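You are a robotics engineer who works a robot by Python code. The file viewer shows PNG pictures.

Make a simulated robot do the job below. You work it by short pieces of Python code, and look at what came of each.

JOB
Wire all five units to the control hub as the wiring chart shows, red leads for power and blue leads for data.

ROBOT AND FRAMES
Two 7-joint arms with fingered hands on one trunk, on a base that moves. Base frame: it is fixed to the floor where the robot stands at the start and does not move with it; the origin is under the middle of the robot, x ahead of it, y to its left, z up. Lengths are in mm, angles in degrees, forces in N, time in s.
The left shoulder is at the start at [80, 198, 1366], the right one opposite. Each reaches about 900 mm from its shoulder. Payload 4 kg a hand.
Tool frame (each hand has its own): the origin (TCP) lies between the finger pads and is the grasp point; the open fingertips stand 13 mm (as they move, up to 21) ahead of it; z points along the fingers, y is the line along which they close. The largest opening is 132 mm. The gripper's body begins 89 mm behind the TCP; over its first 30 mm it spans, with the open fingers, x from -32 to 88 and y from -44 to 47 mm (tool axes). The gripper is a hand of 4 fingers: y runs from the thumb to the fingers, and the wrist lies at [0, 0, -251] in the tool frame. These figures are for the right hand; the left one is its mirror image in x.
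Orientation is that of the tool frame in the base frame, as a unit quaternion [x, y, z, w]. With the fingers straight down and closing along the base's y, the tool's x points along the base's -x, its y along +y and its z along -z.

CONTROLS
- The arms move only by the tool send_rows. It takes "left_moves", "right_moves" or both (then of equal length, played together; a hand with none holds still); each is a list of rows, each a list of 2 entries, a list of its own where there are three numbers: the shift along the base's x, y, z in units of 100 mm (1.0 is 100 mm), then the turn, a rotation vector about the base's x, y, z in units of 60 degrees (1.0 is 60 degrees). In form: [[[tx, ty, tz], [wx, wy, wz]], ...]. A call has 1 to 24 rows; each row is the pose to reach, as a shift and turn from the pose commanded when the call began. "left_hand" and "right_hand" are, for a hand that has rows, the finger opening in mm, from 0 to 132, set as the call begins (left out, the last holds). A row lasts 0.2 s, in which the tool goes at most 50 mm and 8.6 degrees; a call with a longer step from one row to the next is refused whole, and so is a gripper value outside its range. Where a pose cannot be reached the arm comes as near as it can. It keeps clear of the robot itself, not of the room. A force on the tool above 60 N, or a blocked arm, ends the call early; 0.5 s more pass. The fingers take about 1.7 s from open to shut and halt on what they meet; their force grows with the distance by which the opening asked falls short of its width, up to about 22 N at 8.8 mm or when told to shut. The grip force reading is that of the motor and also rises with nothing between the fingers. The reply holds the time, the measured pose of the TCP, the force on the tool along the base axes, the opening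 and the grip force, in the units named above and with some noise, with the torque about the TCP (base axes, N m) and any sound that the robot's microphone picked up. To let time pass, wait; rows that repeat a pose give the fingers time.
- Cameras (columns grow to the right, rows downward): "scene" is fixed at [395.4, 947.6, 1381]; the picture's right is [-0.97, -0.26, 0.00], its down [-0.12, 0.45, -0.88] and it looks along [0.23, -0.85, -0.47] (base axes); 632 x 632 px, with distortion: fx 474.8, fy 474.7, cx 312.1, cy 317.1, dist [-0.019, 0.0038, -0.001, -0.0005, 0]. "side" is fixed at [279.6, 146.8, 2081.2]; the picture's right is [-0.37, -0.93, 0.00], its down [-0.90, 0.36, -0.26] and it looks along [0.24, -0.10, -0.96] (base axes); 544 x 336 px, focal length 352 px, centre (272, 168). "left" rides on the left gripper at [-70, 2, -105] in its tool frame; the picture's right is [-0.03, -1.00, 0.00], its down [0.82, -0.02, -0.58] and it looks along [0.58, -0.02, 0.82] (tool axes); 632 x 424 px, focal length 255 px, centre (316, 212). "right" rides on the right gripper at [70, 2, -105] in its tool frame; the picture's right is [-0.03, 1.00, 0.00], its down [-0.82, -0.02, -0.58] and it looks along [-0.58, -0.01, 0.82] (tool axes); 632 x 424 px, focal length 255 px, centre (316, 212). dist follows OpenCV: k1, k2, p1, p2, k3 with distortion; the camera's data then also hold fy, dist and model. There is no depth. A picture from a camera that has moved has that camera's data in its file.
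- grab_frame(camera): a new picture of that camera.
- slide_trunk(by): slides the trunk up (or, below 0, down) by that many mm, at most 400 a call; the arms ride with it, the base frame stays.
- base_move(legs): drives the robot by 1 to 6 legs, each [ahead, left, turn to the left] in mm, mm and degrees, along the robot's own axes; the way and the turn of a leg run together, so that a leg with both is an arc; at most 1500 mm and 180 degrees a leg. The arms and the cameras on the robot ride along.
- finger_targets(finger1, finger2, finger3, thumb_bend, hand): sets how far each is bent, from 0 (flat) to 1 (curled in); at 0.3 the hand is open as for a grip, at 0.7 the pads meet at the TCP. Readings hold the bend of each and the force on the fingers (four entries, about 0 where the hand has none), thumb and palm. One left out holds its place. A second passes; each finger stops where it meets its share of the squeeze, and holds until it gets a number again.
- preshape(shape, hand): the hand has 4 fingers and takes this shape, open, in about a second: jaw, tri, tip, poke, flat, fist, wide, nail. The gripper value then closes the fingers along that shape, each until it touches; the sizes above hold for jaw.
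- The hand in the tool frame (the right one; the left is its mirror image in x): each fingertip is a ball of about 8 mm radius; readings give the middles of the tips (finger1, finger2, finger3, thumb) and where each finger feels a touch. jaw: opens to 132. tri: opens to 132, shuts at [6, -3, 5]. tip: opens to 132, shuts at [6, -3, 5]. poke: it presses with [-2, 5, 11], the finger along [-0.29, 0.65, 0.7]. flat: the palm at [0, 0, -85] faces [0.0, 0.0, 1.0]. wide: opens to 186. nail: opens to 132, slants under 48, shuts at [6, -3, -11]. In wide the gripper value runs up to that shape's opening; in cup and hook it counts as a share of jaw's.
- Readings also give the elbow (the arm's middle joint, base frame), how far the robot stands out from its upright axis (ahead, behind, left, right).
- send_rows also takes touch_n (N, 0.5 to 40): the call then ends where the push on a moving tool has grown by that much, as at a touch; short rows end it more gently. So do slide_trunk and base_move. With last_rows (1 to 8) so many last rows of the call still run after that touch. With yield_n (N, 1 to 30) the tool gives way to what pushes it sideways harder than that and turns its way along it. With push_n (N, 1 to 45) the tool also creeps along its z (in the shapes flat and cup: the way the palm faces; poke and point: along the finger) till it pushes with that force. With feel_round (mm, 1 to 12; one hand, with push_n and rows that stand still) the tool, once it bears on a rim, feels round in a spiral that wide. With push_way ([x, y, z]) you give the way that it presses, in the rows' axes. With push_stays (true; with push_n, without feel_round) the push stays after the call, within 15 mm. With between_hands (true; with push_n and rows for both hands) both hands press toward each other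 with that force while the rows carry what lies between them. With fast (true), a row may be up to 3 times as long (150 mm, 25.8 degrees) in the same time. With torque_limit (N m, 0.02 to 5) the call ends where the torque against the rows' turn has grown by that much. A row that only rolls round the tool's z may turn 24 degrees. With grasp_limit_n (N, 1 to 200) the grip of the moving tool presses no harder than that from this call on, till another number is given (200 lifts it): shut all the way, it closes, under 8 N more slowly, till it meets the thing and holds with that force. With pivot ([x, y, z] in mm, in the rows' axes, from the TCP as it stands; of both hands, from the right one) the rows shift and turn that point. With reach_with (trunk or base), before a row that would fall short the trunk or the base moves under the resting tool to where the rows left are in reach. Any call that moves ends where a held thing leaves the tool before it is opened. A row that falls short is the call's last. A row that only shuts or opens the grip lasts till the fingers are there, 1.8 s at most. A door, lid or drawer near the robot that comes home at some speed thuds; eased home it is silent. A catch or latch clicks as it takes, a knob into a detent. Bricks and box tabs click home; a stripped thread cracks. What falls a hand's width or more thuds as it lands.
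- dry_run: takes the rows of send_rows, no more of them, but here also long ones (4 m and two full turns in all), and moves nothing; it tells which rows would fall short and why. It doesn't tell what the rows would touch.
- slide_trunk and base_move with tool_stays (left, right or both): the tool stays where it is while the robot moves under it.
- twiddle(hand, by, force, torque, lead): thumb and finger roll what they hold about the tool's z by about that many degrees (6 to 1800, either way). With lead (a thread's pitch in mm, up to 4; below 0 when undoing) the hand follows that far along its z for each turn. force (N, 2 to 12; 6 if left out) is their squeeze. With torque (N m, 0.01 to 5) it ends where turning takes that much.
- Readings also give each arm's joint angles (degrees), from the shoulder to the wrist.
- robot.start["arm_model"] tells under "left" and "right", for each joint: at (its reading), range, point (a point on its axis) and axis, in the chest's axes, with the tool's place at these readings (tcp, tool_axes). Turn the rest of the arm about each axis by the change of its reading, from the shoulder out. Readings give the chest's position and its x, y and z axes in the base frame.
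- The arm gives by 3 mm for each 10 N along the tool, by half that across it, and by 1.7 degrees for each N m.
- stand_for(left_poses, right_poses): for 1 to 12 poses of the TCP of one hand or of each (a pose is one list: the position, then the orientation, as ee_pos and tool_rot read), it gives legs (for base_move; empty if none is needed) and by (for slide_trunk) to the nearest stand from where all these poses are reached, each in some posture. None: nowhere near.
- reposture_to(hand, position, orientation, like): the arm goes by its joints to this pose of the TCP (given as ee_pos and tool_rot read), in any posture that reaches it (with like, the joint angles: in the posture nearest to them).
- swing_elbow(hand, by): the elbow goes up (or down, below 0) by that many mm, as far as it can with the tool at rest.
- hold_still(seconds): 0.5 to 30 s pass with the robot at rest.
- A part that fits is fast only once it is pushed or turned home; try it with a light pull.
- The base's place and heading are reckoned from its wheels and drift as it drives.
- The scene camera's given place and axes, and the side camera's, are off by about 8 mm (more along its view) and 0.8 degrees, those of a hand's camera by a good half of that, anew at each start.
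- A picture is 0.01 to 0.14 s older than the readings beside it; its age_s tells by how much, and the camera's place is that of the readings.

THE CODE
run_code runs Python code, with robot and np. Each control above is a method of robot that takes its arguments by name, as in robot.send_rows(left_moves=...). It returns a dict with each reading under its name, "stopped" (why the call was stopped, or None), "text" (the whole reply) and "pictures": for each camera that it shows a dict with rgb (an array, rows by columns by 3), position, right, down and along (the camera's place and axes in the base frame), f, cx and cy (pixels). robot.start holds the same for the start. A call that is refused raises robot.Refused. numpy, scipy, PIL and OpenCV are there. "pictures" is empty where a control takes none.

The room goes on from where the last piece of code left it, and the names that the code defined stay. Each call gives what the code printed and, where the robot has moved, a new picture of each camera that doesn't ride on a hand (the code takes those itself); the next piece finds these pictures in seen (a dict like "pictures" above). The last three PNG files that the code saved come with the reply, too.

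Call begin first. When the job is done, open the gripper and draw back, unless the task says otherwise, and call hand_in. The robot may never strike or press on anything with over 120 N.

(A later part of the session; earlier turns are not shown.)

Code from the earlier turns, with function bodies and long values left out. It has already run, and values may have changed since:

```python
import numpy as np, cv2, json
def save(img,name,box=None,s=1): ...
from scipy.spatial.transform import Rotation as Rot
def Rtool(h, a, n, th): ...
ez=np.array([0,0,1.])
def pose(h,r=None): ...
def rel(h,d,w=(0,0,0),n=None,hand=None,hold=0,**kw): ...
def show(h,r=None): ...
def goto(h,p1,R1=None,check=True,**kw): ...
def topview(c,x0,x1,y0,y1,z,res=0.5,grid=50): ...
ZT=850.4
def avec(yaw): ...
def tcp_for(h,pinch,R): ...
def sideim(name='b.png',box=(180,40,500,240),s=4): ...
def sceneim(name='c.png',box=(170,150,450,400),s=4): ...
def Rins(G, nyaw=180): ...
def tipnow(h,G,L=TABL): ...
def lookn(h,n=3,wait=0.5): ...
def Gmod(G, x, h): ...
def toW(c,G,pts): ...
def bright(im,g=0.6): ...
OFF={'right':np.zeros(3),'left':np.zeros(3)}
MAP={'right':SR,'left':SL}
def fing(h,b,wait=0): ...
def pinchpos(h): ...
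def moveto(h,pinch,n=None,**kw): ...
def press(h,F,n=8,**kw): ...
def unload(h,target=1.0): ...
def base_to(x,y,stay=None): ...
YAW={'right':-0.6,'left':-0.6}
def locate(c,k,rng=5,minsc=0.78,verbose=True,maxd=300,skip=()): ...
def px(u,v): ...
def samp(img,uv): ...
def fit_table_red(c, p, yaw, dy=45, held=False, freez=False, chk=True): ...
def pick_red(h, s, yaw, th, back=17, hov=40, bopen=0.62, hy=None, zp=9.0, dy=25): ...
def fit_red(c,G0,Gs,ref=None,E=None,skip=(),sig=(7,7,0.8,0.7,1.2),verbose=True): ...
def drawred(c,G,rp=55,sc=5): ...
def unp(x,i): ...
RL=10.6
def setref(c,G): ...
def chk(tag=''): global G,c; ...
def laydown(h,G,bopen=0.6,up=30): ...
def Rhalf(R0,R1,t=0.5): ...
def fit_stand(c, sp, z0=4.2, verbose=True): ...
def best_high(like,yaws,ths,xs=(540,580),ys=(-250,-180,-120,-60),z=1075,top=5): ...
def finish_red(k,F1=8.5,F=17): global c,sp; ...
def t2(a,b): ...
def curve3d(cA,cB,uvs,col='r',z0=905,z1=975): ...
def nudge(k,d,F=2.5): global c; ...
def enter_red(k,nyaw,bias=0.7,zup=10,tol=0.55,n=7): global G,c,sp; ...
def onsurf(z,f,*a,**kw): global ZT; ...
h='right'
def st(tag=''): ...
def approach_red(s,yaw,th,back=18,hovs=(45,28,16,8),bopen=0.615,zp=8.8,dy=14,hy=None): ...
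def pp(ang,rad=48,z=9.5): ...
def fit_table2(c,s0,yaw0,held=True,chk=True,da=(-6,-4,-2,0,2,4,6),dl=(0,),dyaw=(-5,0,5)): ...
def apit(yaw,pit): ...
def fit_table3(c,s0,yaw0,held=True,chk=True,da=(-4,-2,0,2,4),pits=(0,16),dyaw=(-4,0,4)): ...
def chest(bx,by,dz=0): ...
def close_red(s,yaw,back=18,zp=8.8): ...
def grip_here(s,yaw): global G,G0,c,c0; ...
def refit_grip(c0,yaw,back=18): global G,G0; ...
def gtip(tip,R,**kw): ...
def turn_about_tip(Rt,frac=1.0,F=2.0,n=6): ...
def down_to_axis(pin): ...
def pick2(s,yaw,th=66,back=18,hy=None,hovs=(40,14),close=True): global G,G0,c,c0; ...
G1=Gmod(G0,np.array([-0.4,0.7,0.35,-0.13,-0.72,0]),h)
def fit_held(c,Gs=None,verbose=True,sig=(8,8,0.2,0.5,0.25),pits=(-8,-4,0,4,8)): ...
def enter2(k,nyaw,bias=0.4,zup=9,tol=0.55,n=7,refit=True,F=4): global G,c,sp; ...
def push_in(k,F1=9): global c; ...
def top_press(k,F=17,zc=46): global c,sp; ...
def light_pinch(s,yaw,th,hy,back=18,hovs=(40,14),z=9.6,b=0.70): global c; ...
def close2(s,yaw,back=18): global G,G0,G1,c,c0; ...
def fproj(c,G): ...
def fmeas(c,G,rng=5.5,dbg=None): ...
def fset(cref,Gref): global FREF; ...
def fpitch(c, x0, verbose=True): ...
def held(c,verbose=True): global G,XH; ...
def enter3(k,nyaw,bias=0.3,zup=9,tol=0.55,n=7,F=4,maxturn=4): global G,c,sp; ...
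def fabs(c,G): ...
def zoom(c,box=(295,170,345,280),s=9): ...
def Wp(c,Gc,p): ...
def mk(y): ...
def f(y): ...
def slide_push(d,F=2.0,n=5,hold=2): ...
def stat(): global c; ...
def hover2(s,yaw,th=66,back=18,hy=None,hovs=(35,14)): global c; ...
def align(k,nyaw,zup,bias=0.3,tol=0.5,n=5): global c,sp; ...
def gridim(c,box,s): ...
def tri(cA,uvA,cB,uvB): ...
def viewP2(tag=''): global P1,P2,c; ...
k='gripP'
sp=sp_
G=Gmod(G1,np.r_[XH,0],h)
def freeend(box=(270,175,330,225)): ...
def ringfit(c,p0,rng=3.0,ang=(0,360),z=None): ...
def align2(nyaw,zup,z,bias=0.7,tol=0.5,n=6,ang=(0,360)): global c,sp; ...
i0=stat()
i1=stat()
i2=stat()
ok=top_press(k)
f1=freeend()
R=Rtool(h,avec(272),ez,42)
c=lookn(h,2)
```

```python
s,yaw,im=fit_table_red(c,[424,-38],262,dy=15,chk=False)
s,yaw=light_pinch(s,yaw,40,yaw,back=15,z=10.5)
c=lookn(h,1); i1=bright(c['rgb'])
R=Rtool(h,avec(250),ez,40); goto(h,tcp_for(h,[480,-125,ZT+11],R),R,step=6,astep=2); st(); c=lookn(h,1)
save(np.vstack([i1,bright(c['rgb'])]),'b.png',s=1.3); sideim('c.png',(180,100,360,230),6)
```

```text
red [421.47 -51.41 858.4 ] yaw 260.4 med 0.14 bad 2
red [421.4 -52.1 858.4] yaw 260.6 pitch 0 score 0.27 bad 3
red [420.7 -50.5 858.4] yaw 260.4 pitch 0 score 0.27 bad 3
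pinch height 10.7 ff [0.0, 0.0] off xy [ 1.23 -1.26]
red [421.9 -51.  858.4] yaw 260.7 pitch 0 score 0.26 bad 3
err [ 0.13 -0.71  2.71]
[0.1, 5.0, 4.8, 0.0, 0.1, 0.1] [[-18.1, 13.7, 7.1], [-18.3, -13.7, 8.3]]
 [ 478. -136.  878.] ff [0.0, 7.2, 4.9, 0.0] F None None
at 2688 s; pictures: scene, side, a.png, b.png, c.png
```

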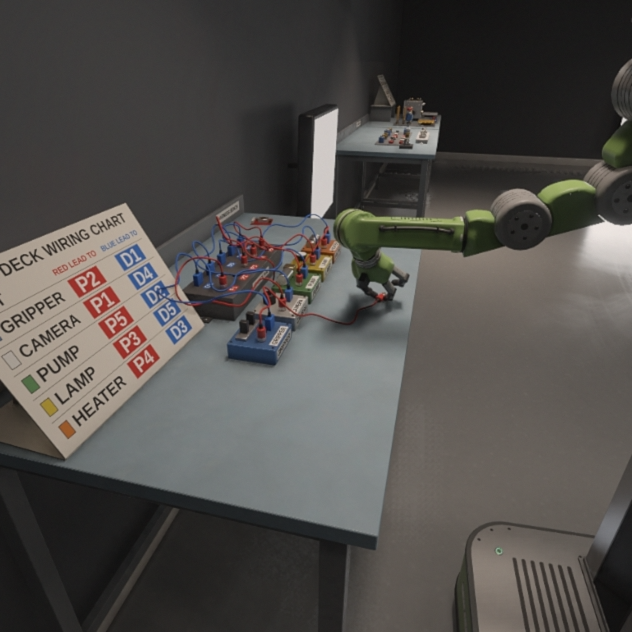

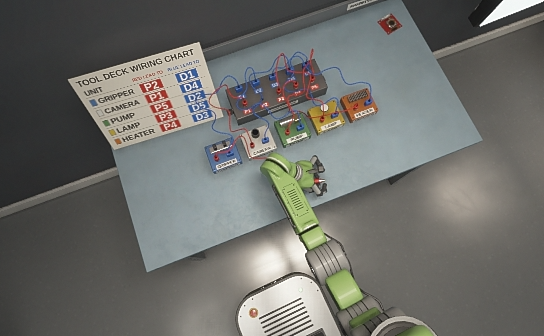

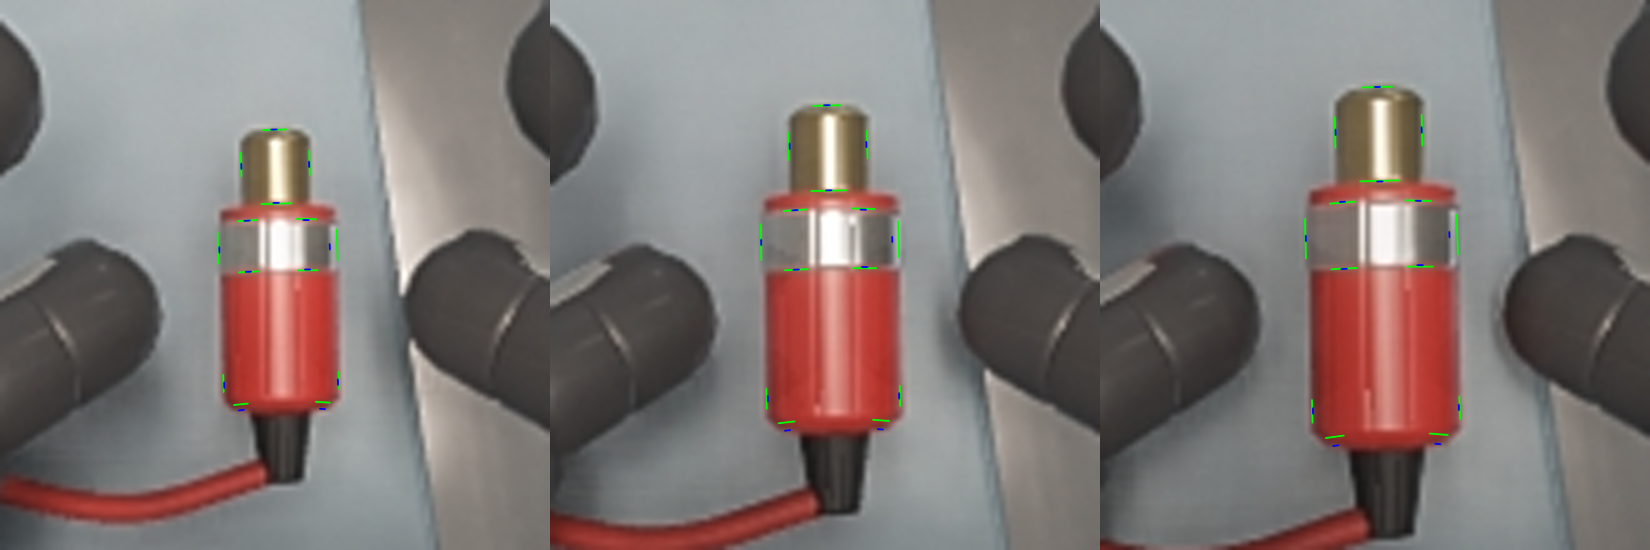

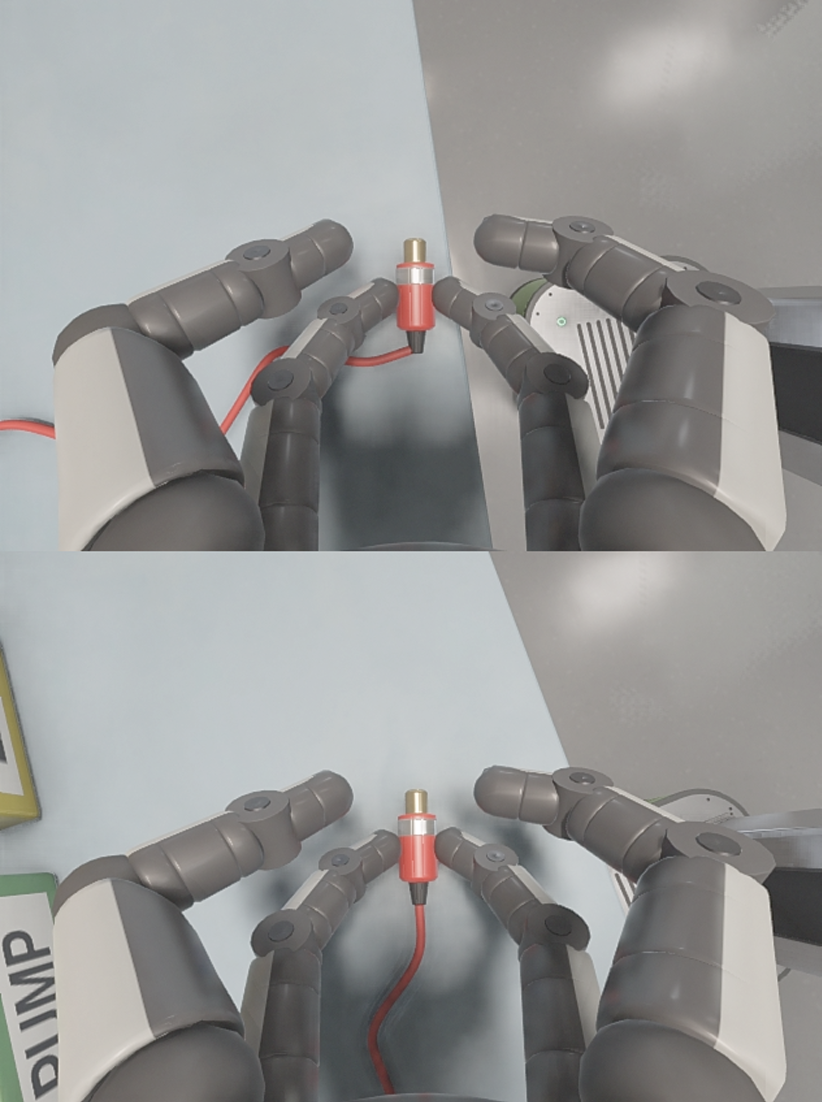

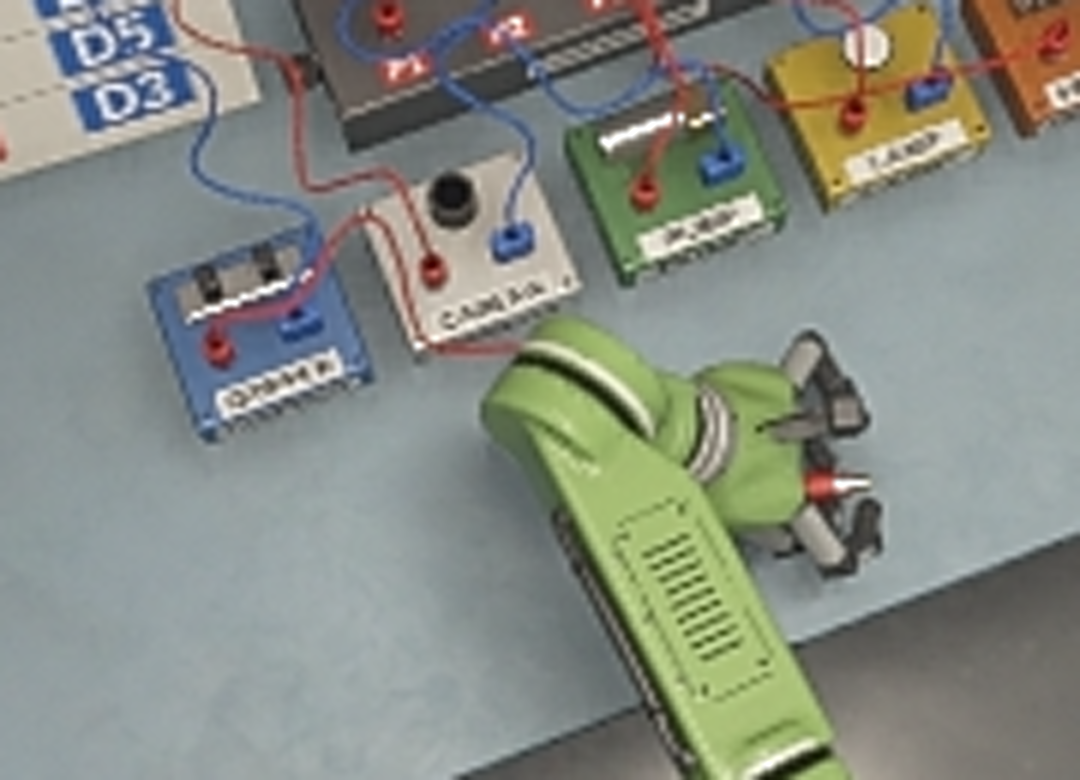

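```python
fing(h,0.66); fing(h,0.62,0.5); rel(h,[0,0,3],n=1); c=lookn(h,2); s,yaw,pit,im=fit_table3(c,pinchpos(h)+15*avec(250),250,pits=(0,17),da=(-4,-2,0,2,4),dyaw=(-4,0,4),chk=False)
rel(h,[0,0,25],n=3)
s,yaw=hover2(s,yaw); close2(s,yaw,18.5); fset(c,G1); XH=np.zeros(5); show(h)
```

```text
STOPPED stopped in row 1 (right hand): the held thing left the tool; the commanded pose is now the measured one
red [ 474.9 -139.8  858.4] yaw 246.5 pitch 0 score 0.18 bad 1
red [ 474.5 -139.9  858.4] yaw 246.3 pitch 0 score 0.21 bad 0
red [ 475.  -139.8  858.4] yaw 246.0 pitch 0 score 0.17 bad 0
pinch height 8.3 ff [0.0, 0.0] off [0.28 0.15]
red [ 474.3 -140.1  858.4] yaw 246.0 pitch 0 score 0.2 bad 0
err [1.02 0.38 0.22]
grip [6.8, 6.8] [[-17.7, 14.5, 4.0], [-18.6, -14.9, 4.0]] [-0.34, -0.05, -0.2]
red [ 474.8 -139.6  858.4] yaw 244.4 pitch 0 score 0.27 bad 2
pinch in plug frame [-19.67   0.12   0.49]
held: pitch,yaw,ax,lat,nrm [-1.4   0.22 -1.04 -0.05  1.42] res [ 0.1  0.3 -0.2 -0.  -0.5  1.7  0.  -1.   0.1  0.  -0.1  0.1  0.1  0.1]
     [ 483. -123.  870.] [[-17.7, 14.5, 4.0], [-18.6, -14.9, 4.0]] [6.8, 6.9] [0.1, 0.21, -0.01]
held: pitch,yaw,ax,lat,nrm [-0.58  0.04  0.39  0.01 -0.61] res [ 0.2  0.1 -0.3 -0.1  0.   2.   0.1 -0.9  0.2  0.1  0.5 -0.1  0.1 -0.1]
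     [ 484. -124.  892.] [[-17.7, 14.5, 4.0], [-18.6, -14.9, 4.0]] [6.8, 6.9] [-0.12, -0.17, -0.04]
ref {'tip': array([0.12, 0.04]), 'g2': array([-2.23,  0.1 ]), 'bb': array([-1.09,  0.16]), 'bt': array([2.52, 0.12])}
right [482.7, -126.4, 910.0] F [-0.9, 0.1, 0.1] open 39.3 ff [0.1, 6.8, 6.9, 0.0, 0.0, 0.0] q [-9.7, 30.0, 31.2, 10.6, 1.6, -142.9, -91.8] elb [294.2, 39.0, 1142.4] ['stops so far: 1']
at 2706 s; pictures: scene, side, a.png
```

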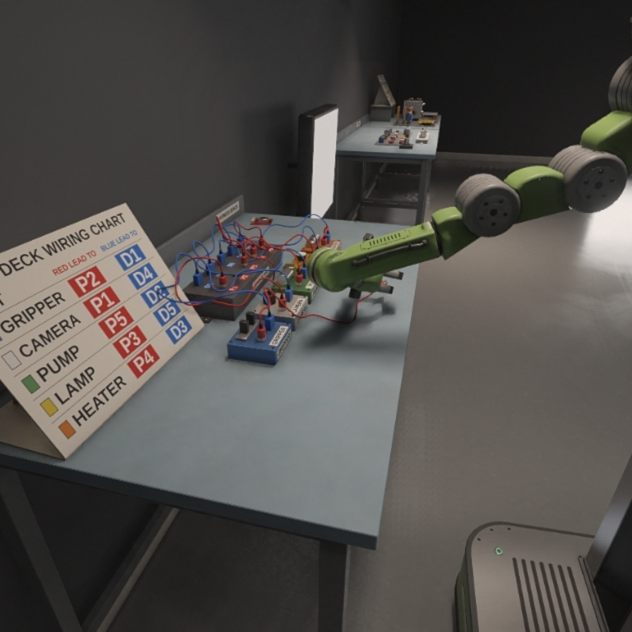

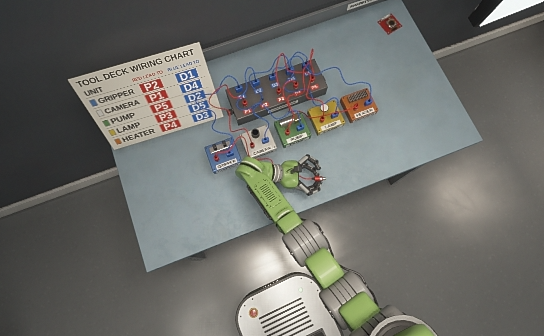

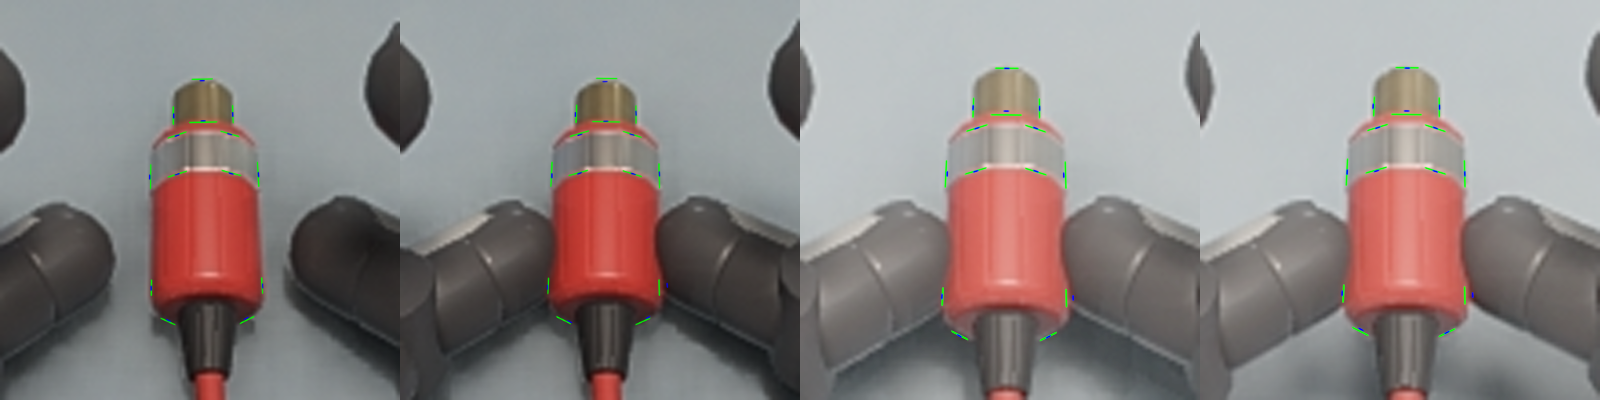

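```python
k='P2'
rel(h,[15,15,30]); base_to(55,195)
Rn=Rins(G,215); R0=pose(h)[1]; dR=Rot.from_matrix(Rn@R0.T).as_rotvec(); Rm=Rot.from_rotvec(dR*0.5).as_matrix()@R0
gtip([560,-100,985],Rm,step=15,astep=5); c=lookn(h,1); i1=bright(c['rgb'])
gtip([600,-70,1080],Rn,step=15,astep=5,touch_n=3); c=lookn(h,2); held(c); show(h)
save(np.vstack([i1,bright(c['rgb'])]),'a.png',s=1.4); sceneim('c.png',(190,110,420,370),3.5); sideim('b.png',(180,60,380,210),6)
```

```text
base [51.9, 195.6, -0.2] None ['stops so far: 1']
tip [ 557.7 -101.1  986.1] ff [0.1, 6.9, 6.9, 0.0] F [0.0, 0.8, -0.5] None
tip [ 600.4  -69.4 1079.6] ff [0.0, 6.9, 6.9, 0.0] F [-0.1, -0.4, -0.5] None
  pitch 3.3 ax -0.33 res [ 0.  -0.1  0.7 -0.1] str [np.float32(0.034), np.float32(0.134), np.float32(0.157), np.float32(0.083)]
right [585.9, -81.0, 1106.8] F [-0.2, -0.2, 0.2] open 39.0 ff [0.0, 7.0, 7.0, 0.0, 0.0, 0.0] q [19.1, -16.8, 96.2, 48.0, 75.2, -143.3, -79.1] elb [245.3, -42.7, 1182.9] ['stops so far: 1']
at 2717 s; pictures: scene, side, a.png, c.png, b.png
```

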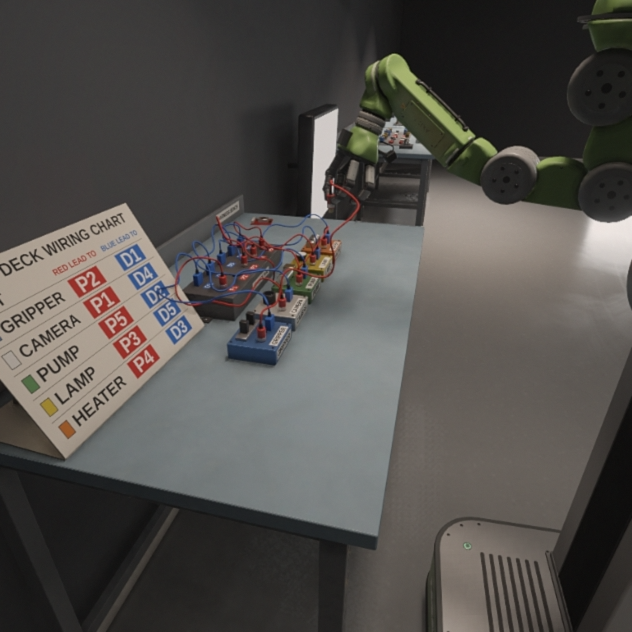

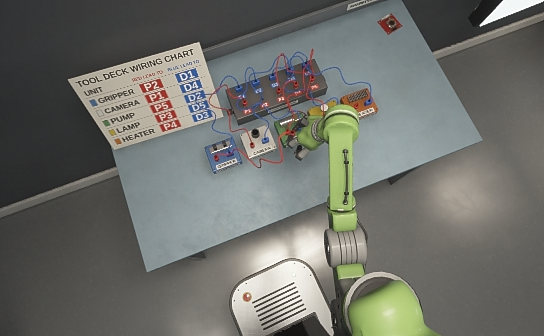

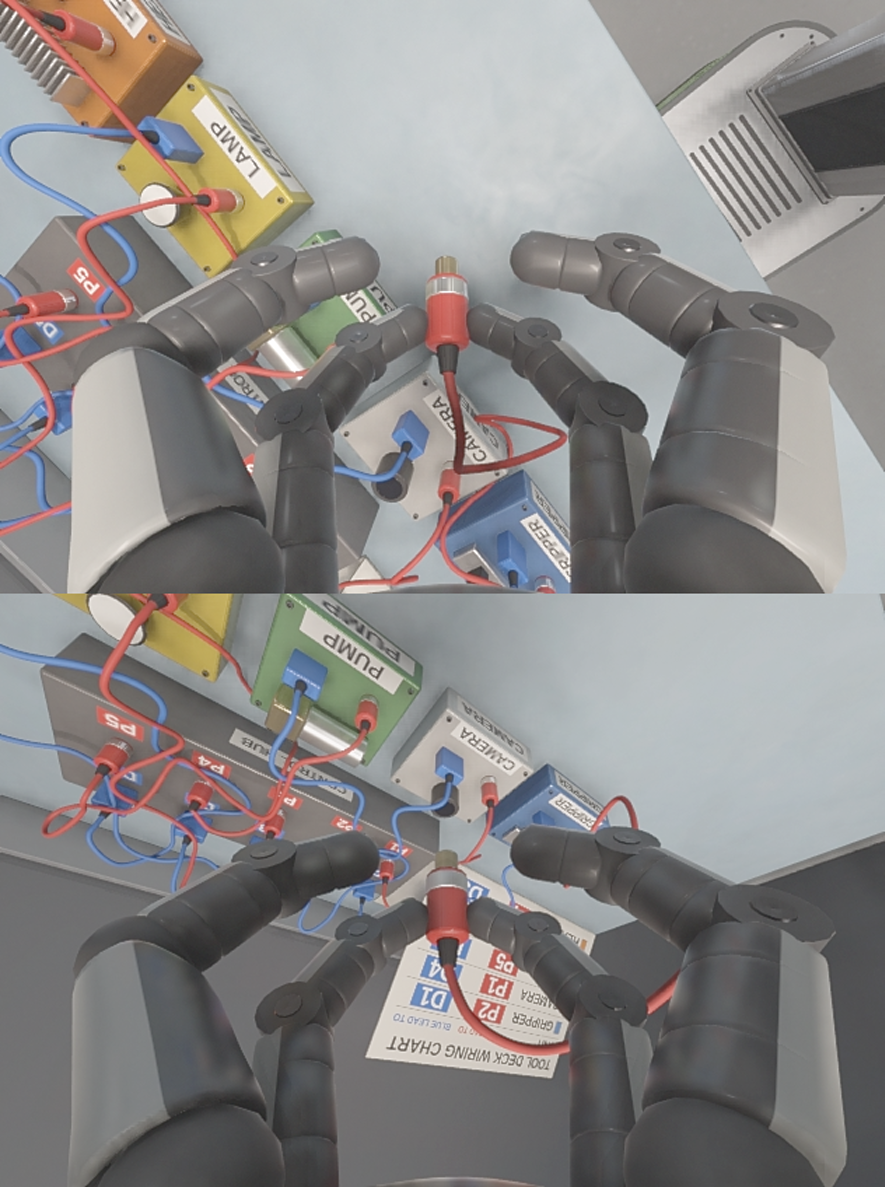

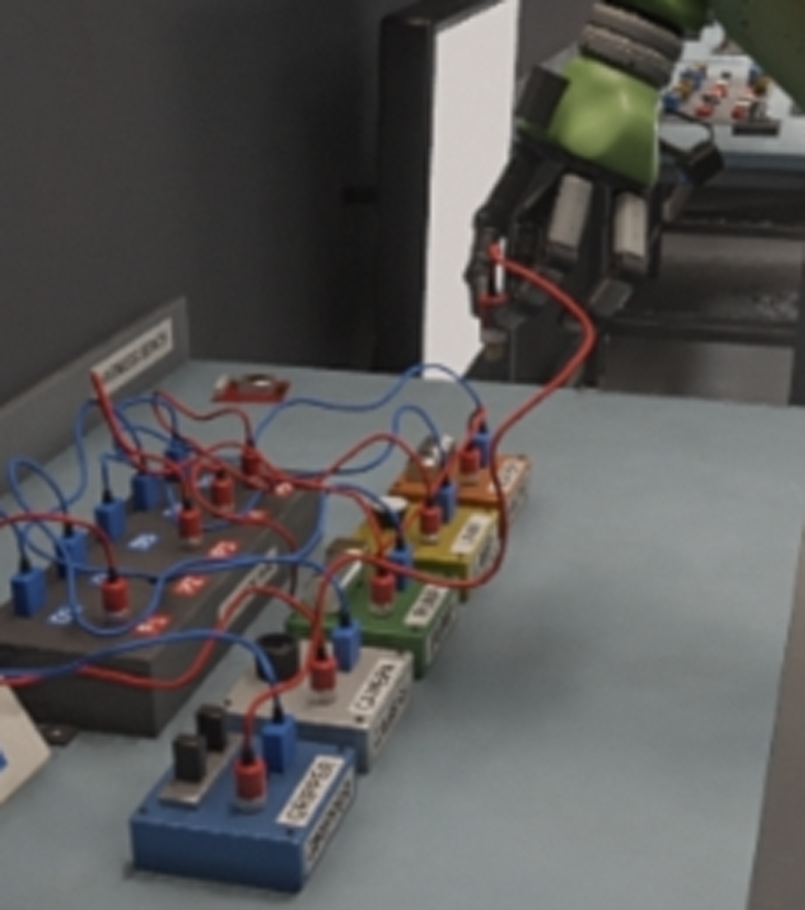

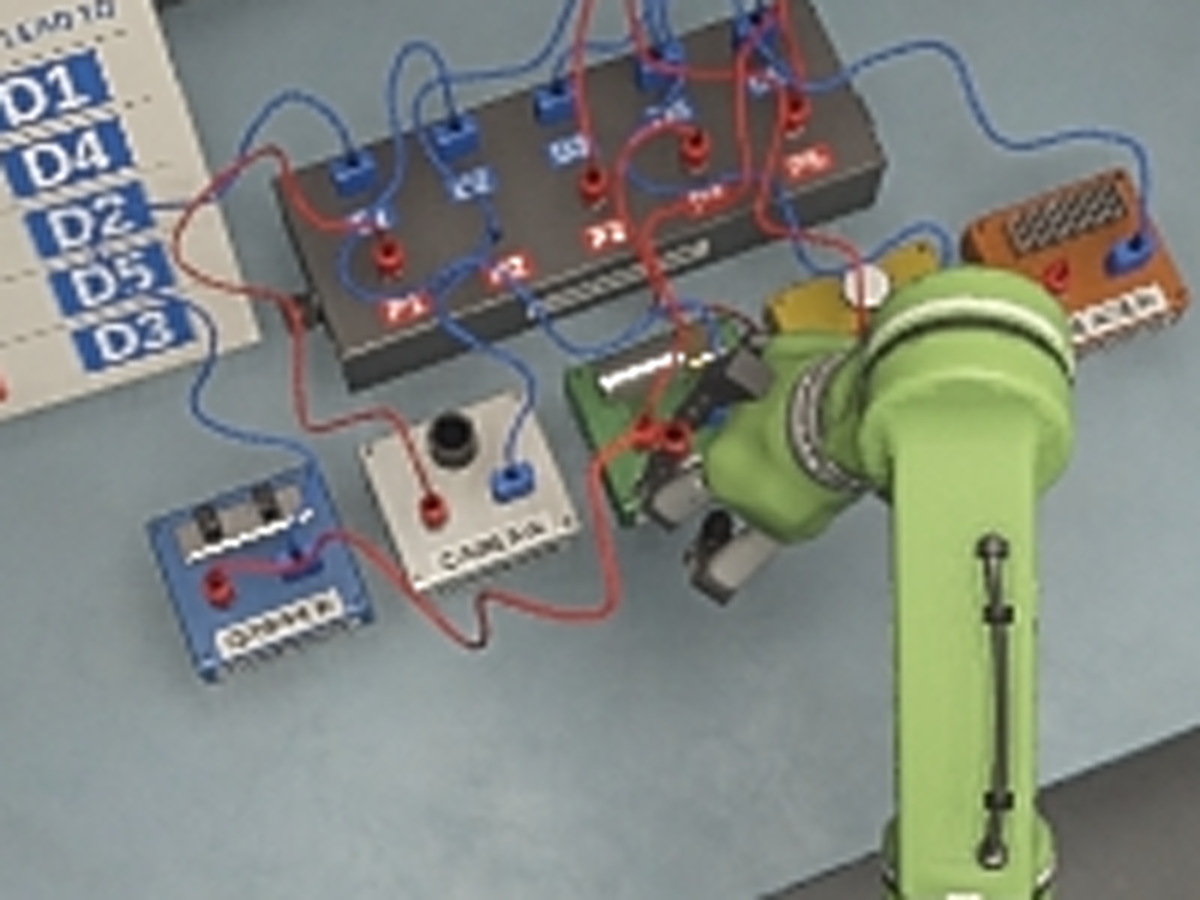

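```python
Rn=Rins(G,205); gtip([630,-45,1095],Rn,step=12,astep=4,touch_n=3)
base_to(178,150); c=lookn(h,2); held(c); print(tipnow(h,G,RL))
OFF[h]=np.array([0.,-35,0]); sp_,sy,ob=locate(c,k,rng=14,skip=('P2',)); sp=sp_; OFF[h]=sp-MAP[h][k]; YAW[h]=sy; print(sp)
Rn=Rins(G,200); gtip(sp+[-12,-8,115],Rn,step=12,astep=4,touch_n=3); c=lookn(h,2); held(c); sp_,sy,ob=locate(c,k,rng=8,skip=('P2',)); sp=sp_; OFF[h]=sp-MAP[h][k]; YAW[h]=sy; print(sp)
save(bright(c['rgb']),'a.png',s=2); sceneim('c.png',(160,130,360,350),4); sideim('b.png',(180,50,380,200),6)
```

```text
tip [ 629.3  -44.4 1092.9] ff [0.0, 6.9, 6.9, 0.1] F [0.5, 0.6, 0.3] None
base [179.5, 147.3, 0.1] None ['stops so far: 1']
  pitch 2.9 ax -0.36 res [ 0.  -0.1  0.6 -0.1] str [np.float32(0.034), np.float32(0.133), np.float32(0.165), np.float32(0.086)]
[ 757.72  -90.17 1093.84]
sock P2 off [ -2.82 -40.2   -0.16  -3.24] LD1:0.92 LP2:0.90 LD2:0.87 res 0.2
[831.57 -68.03 909.97]
tip [ 818.8  -76.  1026.3] ff [0.0, 6.9, 6.9, 0.0] F [-0.4, 0.9, 0.7] None
  pitch 2.9 ax -0.35 res [ 0.  -0.1  0.6 -0.1] str [np.float32(0.042), np.float32(0.125), np.float32(0.161), np.float32(0.085)]
sock P2 off [ -2.42 -39.55   0.34  -3.27] LD1:0.93 LP2:0.92 res 0.5
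[831.97 -67.38 910.48]
at 2726 s; pictures: scene, side, a.png, c.png, b.png
```

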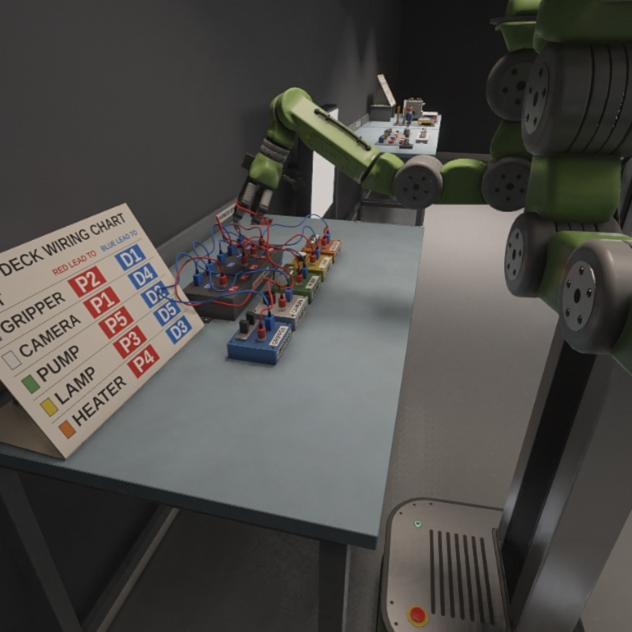

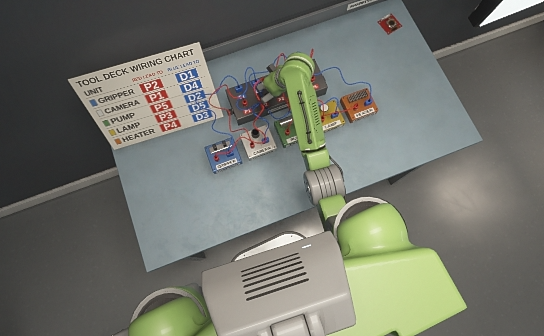

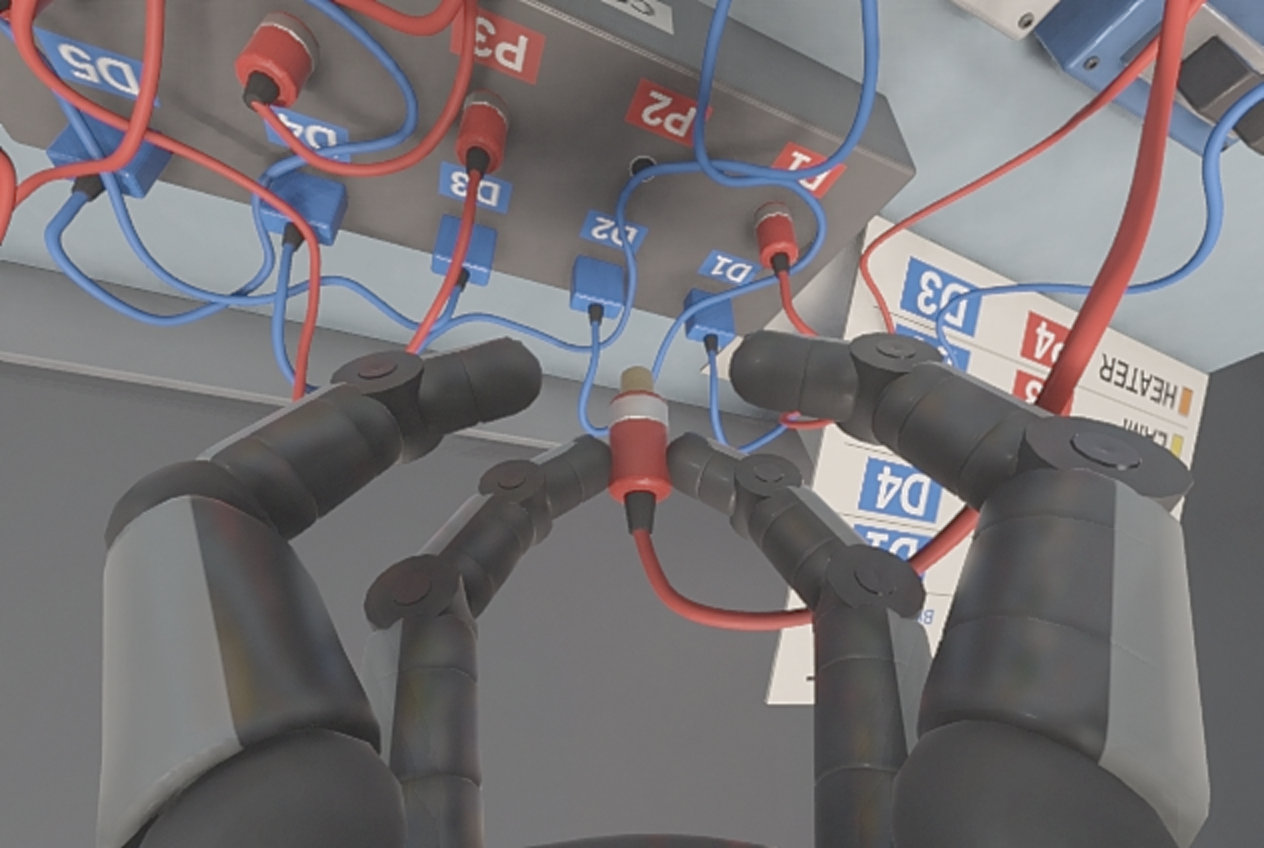

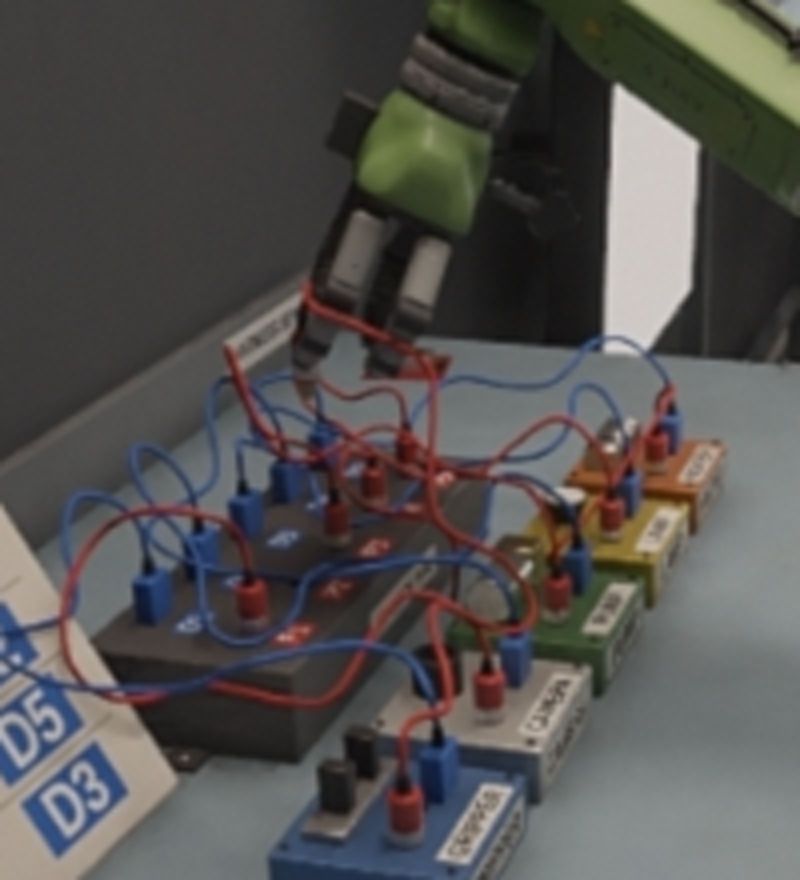

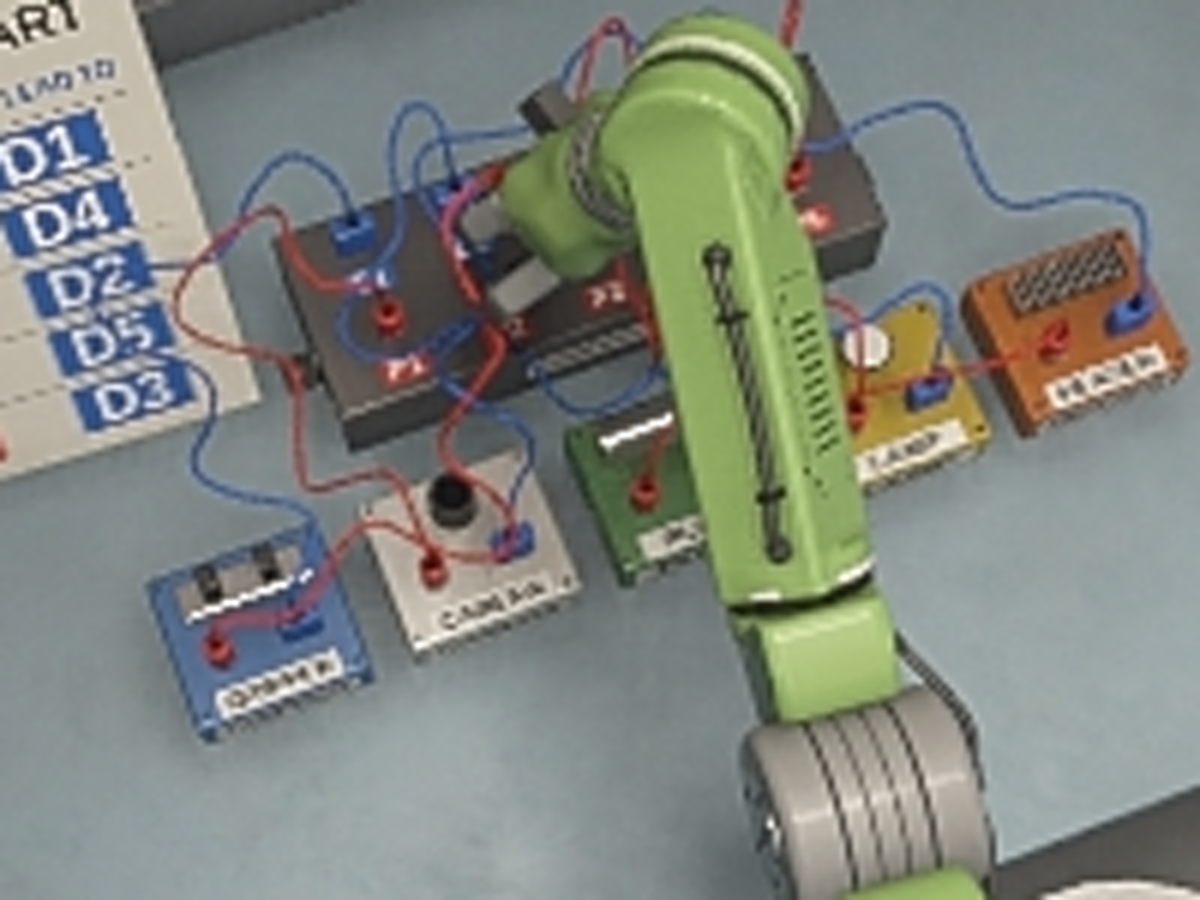

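```python
Rn=Rins(G,200); gtip(sp+[-4,-4,70],Rn,step=10,touch_n=2.5); gtip(sp+[-3,-4,36],Rn,step=8,touch_n=2.5); c=lookn(h,3); x=fpitch(c,XH); G_,x2=fit_held(c); sp_,sy,ob=locate(c,k,rng=6,skip=('P2',)); print(sp_, ringfit(c,sp_))
save(bright(c['rgb']),'a.png',s=2); sceneim('c.png',(170,170,330,350),5); save(drawred(c,G,50,5),'b.png')
```

```text
tip [827.1 -72.5 979.4] ff [0.1, 6.9, 6.8, 0.2] F [0.1, 0.3, -0.7] None
tip [829.7 -71.1 946.5] ff [0.0, 6.8, 6.9, 0.0] F [0.7, -0.3, -0.2] None
  pitch 3.9 ax -0.26 res [ 0.  -0.   0.4 -0.2] str [np.float32(0.061), np.float32(0.117), np.float32(0.153), np.float32(0.088)]
held [ 2.65  3.79 -0.18 -0.44  0.04] score 0.3 [0.6 0.  1.3 0.1 0.7 0.2 0.1 0.4 0.  0.1 0.3 0.5 0.4 0. ]
sock P2 off [ -3.3  -40.55   0.12  -3.28] LP1:0.87 LP2:0.91 LP3:0.91 res 0.2
[831.09 -68.39 910.25] (array([831.19, -68.39, 910.25]), np.float32(8.176909))
at 2731 s; pictures: scene, side, a.png, c.png, b.png
```

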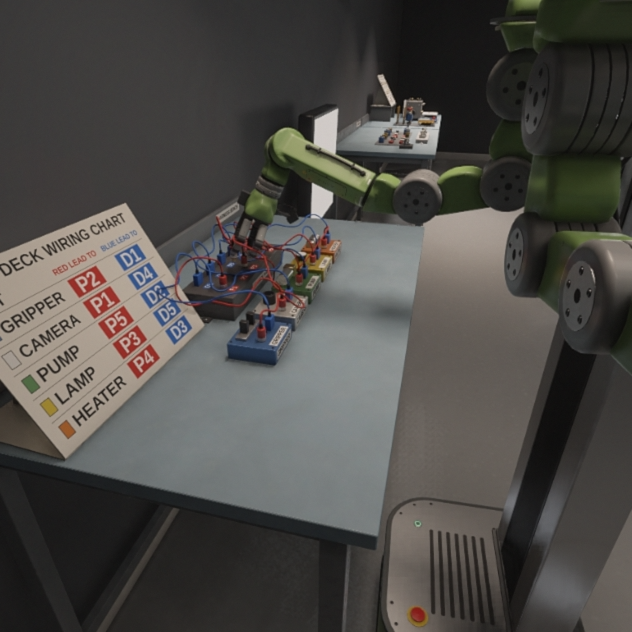

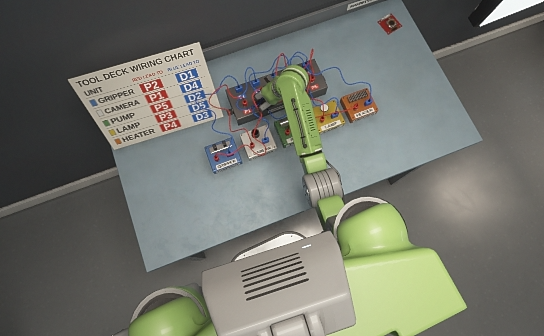

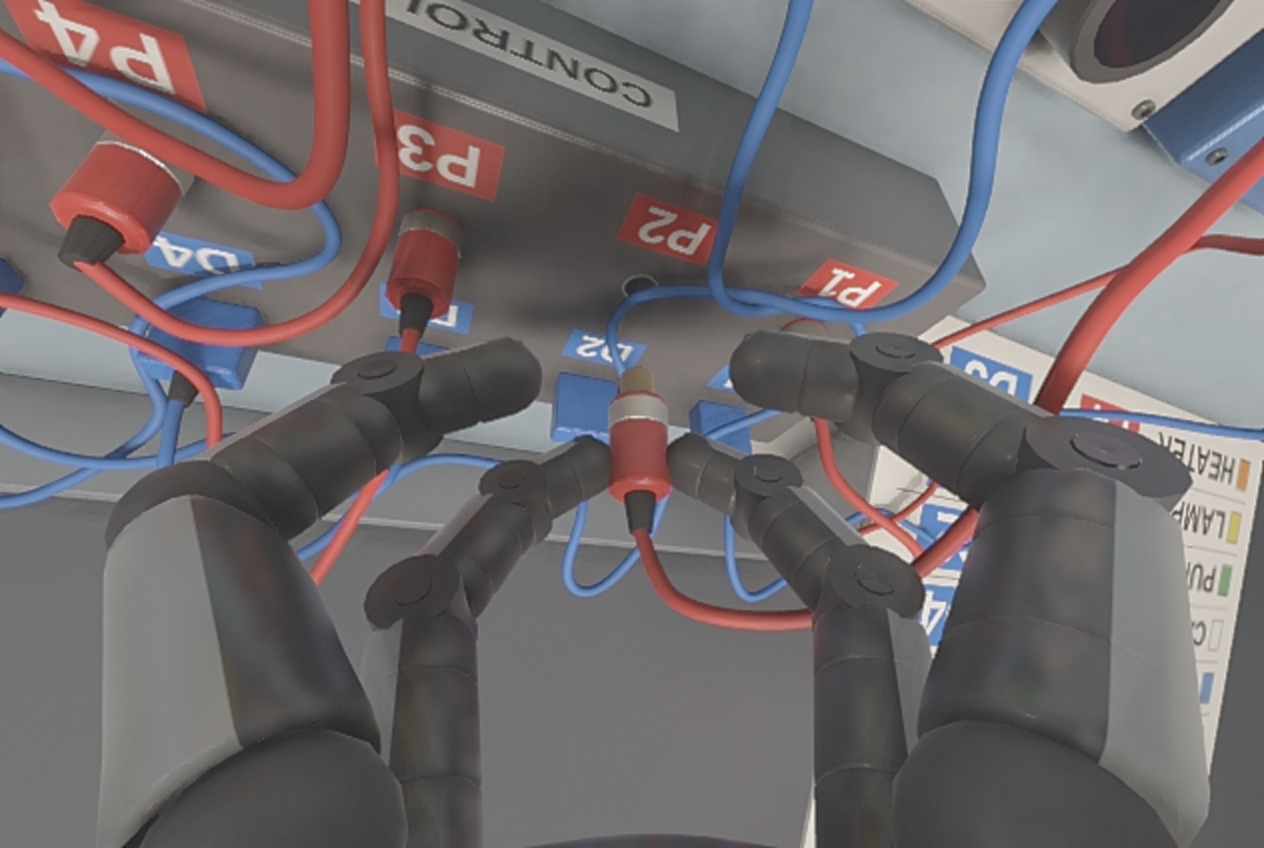

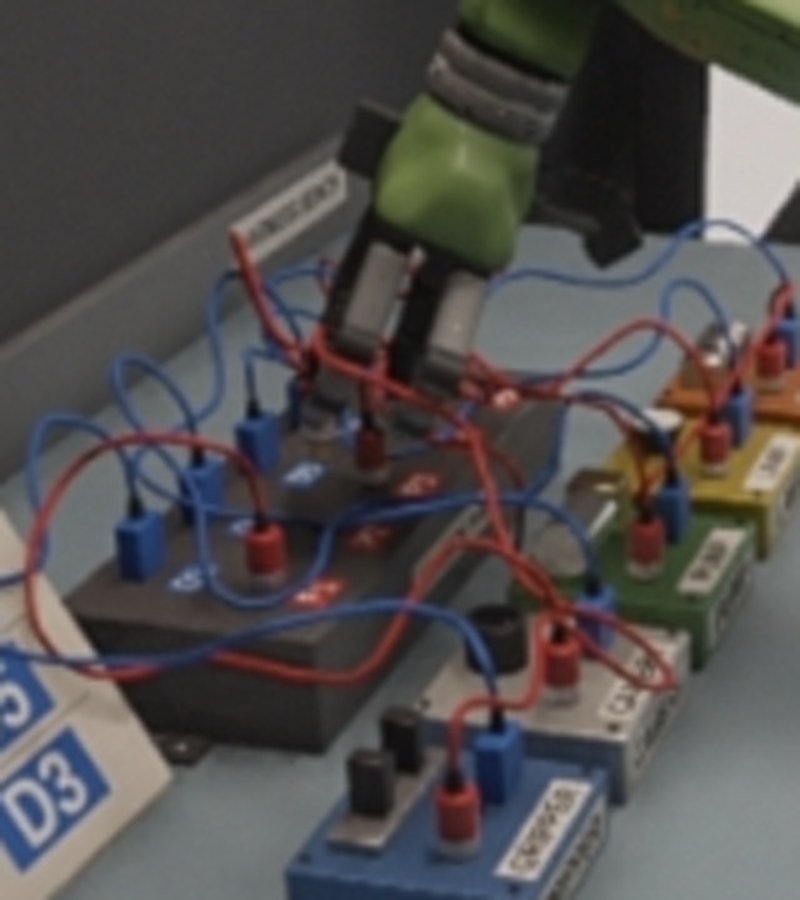

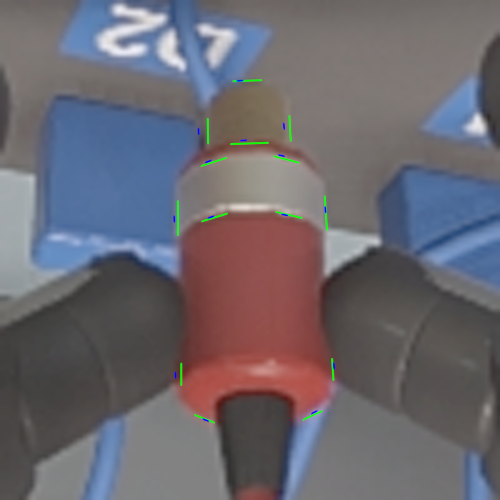

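```python
XH=np.array([3.2,3.3,-0.2,-0.4,0.]); G=Gmod(G1,np.r_[XH,0],h); sp=sp_.copy(); sp[2]=910.0; OFF[h]=sp-MAP[h][k]
Rn=Rins(G,200); gtip(sp+[-6.5,-6.5,12],Rn,step=6,touch_n=2.5); c=lookn(h,3); x=fpitch(c,XH); G_,x2=fit_held(c)
sp_,sy,ob=locate(c,k,rng=5,skip=('P2',)); q,s_=ringfit(c,sp,ang=(110,290),z=910.0); print(sp_,q,s_,tipnow(h,G,RL)-q); sp=q
save(bright(c['rgb']),'a.png',s=2); save(zoom(c,(275,140,365,280),7),'b.png')
```

```text
tip [825.4 -75.3 921.9] ff [0.0, 7.0, 6.8, 0.0] F [0.6, -0.6, 0.0] None
  pitch 2.8 ax -0.39 res [ 0.1 -0.2  0.4 -0.1] str [np.float32(0.058), np.float32(0.126), np.float32(0.154), np.float32(0.086)]
held [ 1.27  1.72 -0.37 -0.1   0.02] score 0.3 [0.  0.1 0.1 0.  1.2 1.2 0.  1.4 0.  0.1 0.2 0.1 0.8 0.3]
sock P2 off [ -2.82 -41.08   0.03  -3.24] LD1:0.93 LP2:0.88 LP3:0.86 res 0.2
[831.57 -68.91 910.16] [832.09 -68.89 910.  ] 12.901093 [-6.83 -6.28 11.61]
at 2733 s; pictures: scene, side, a.png, b.png
```

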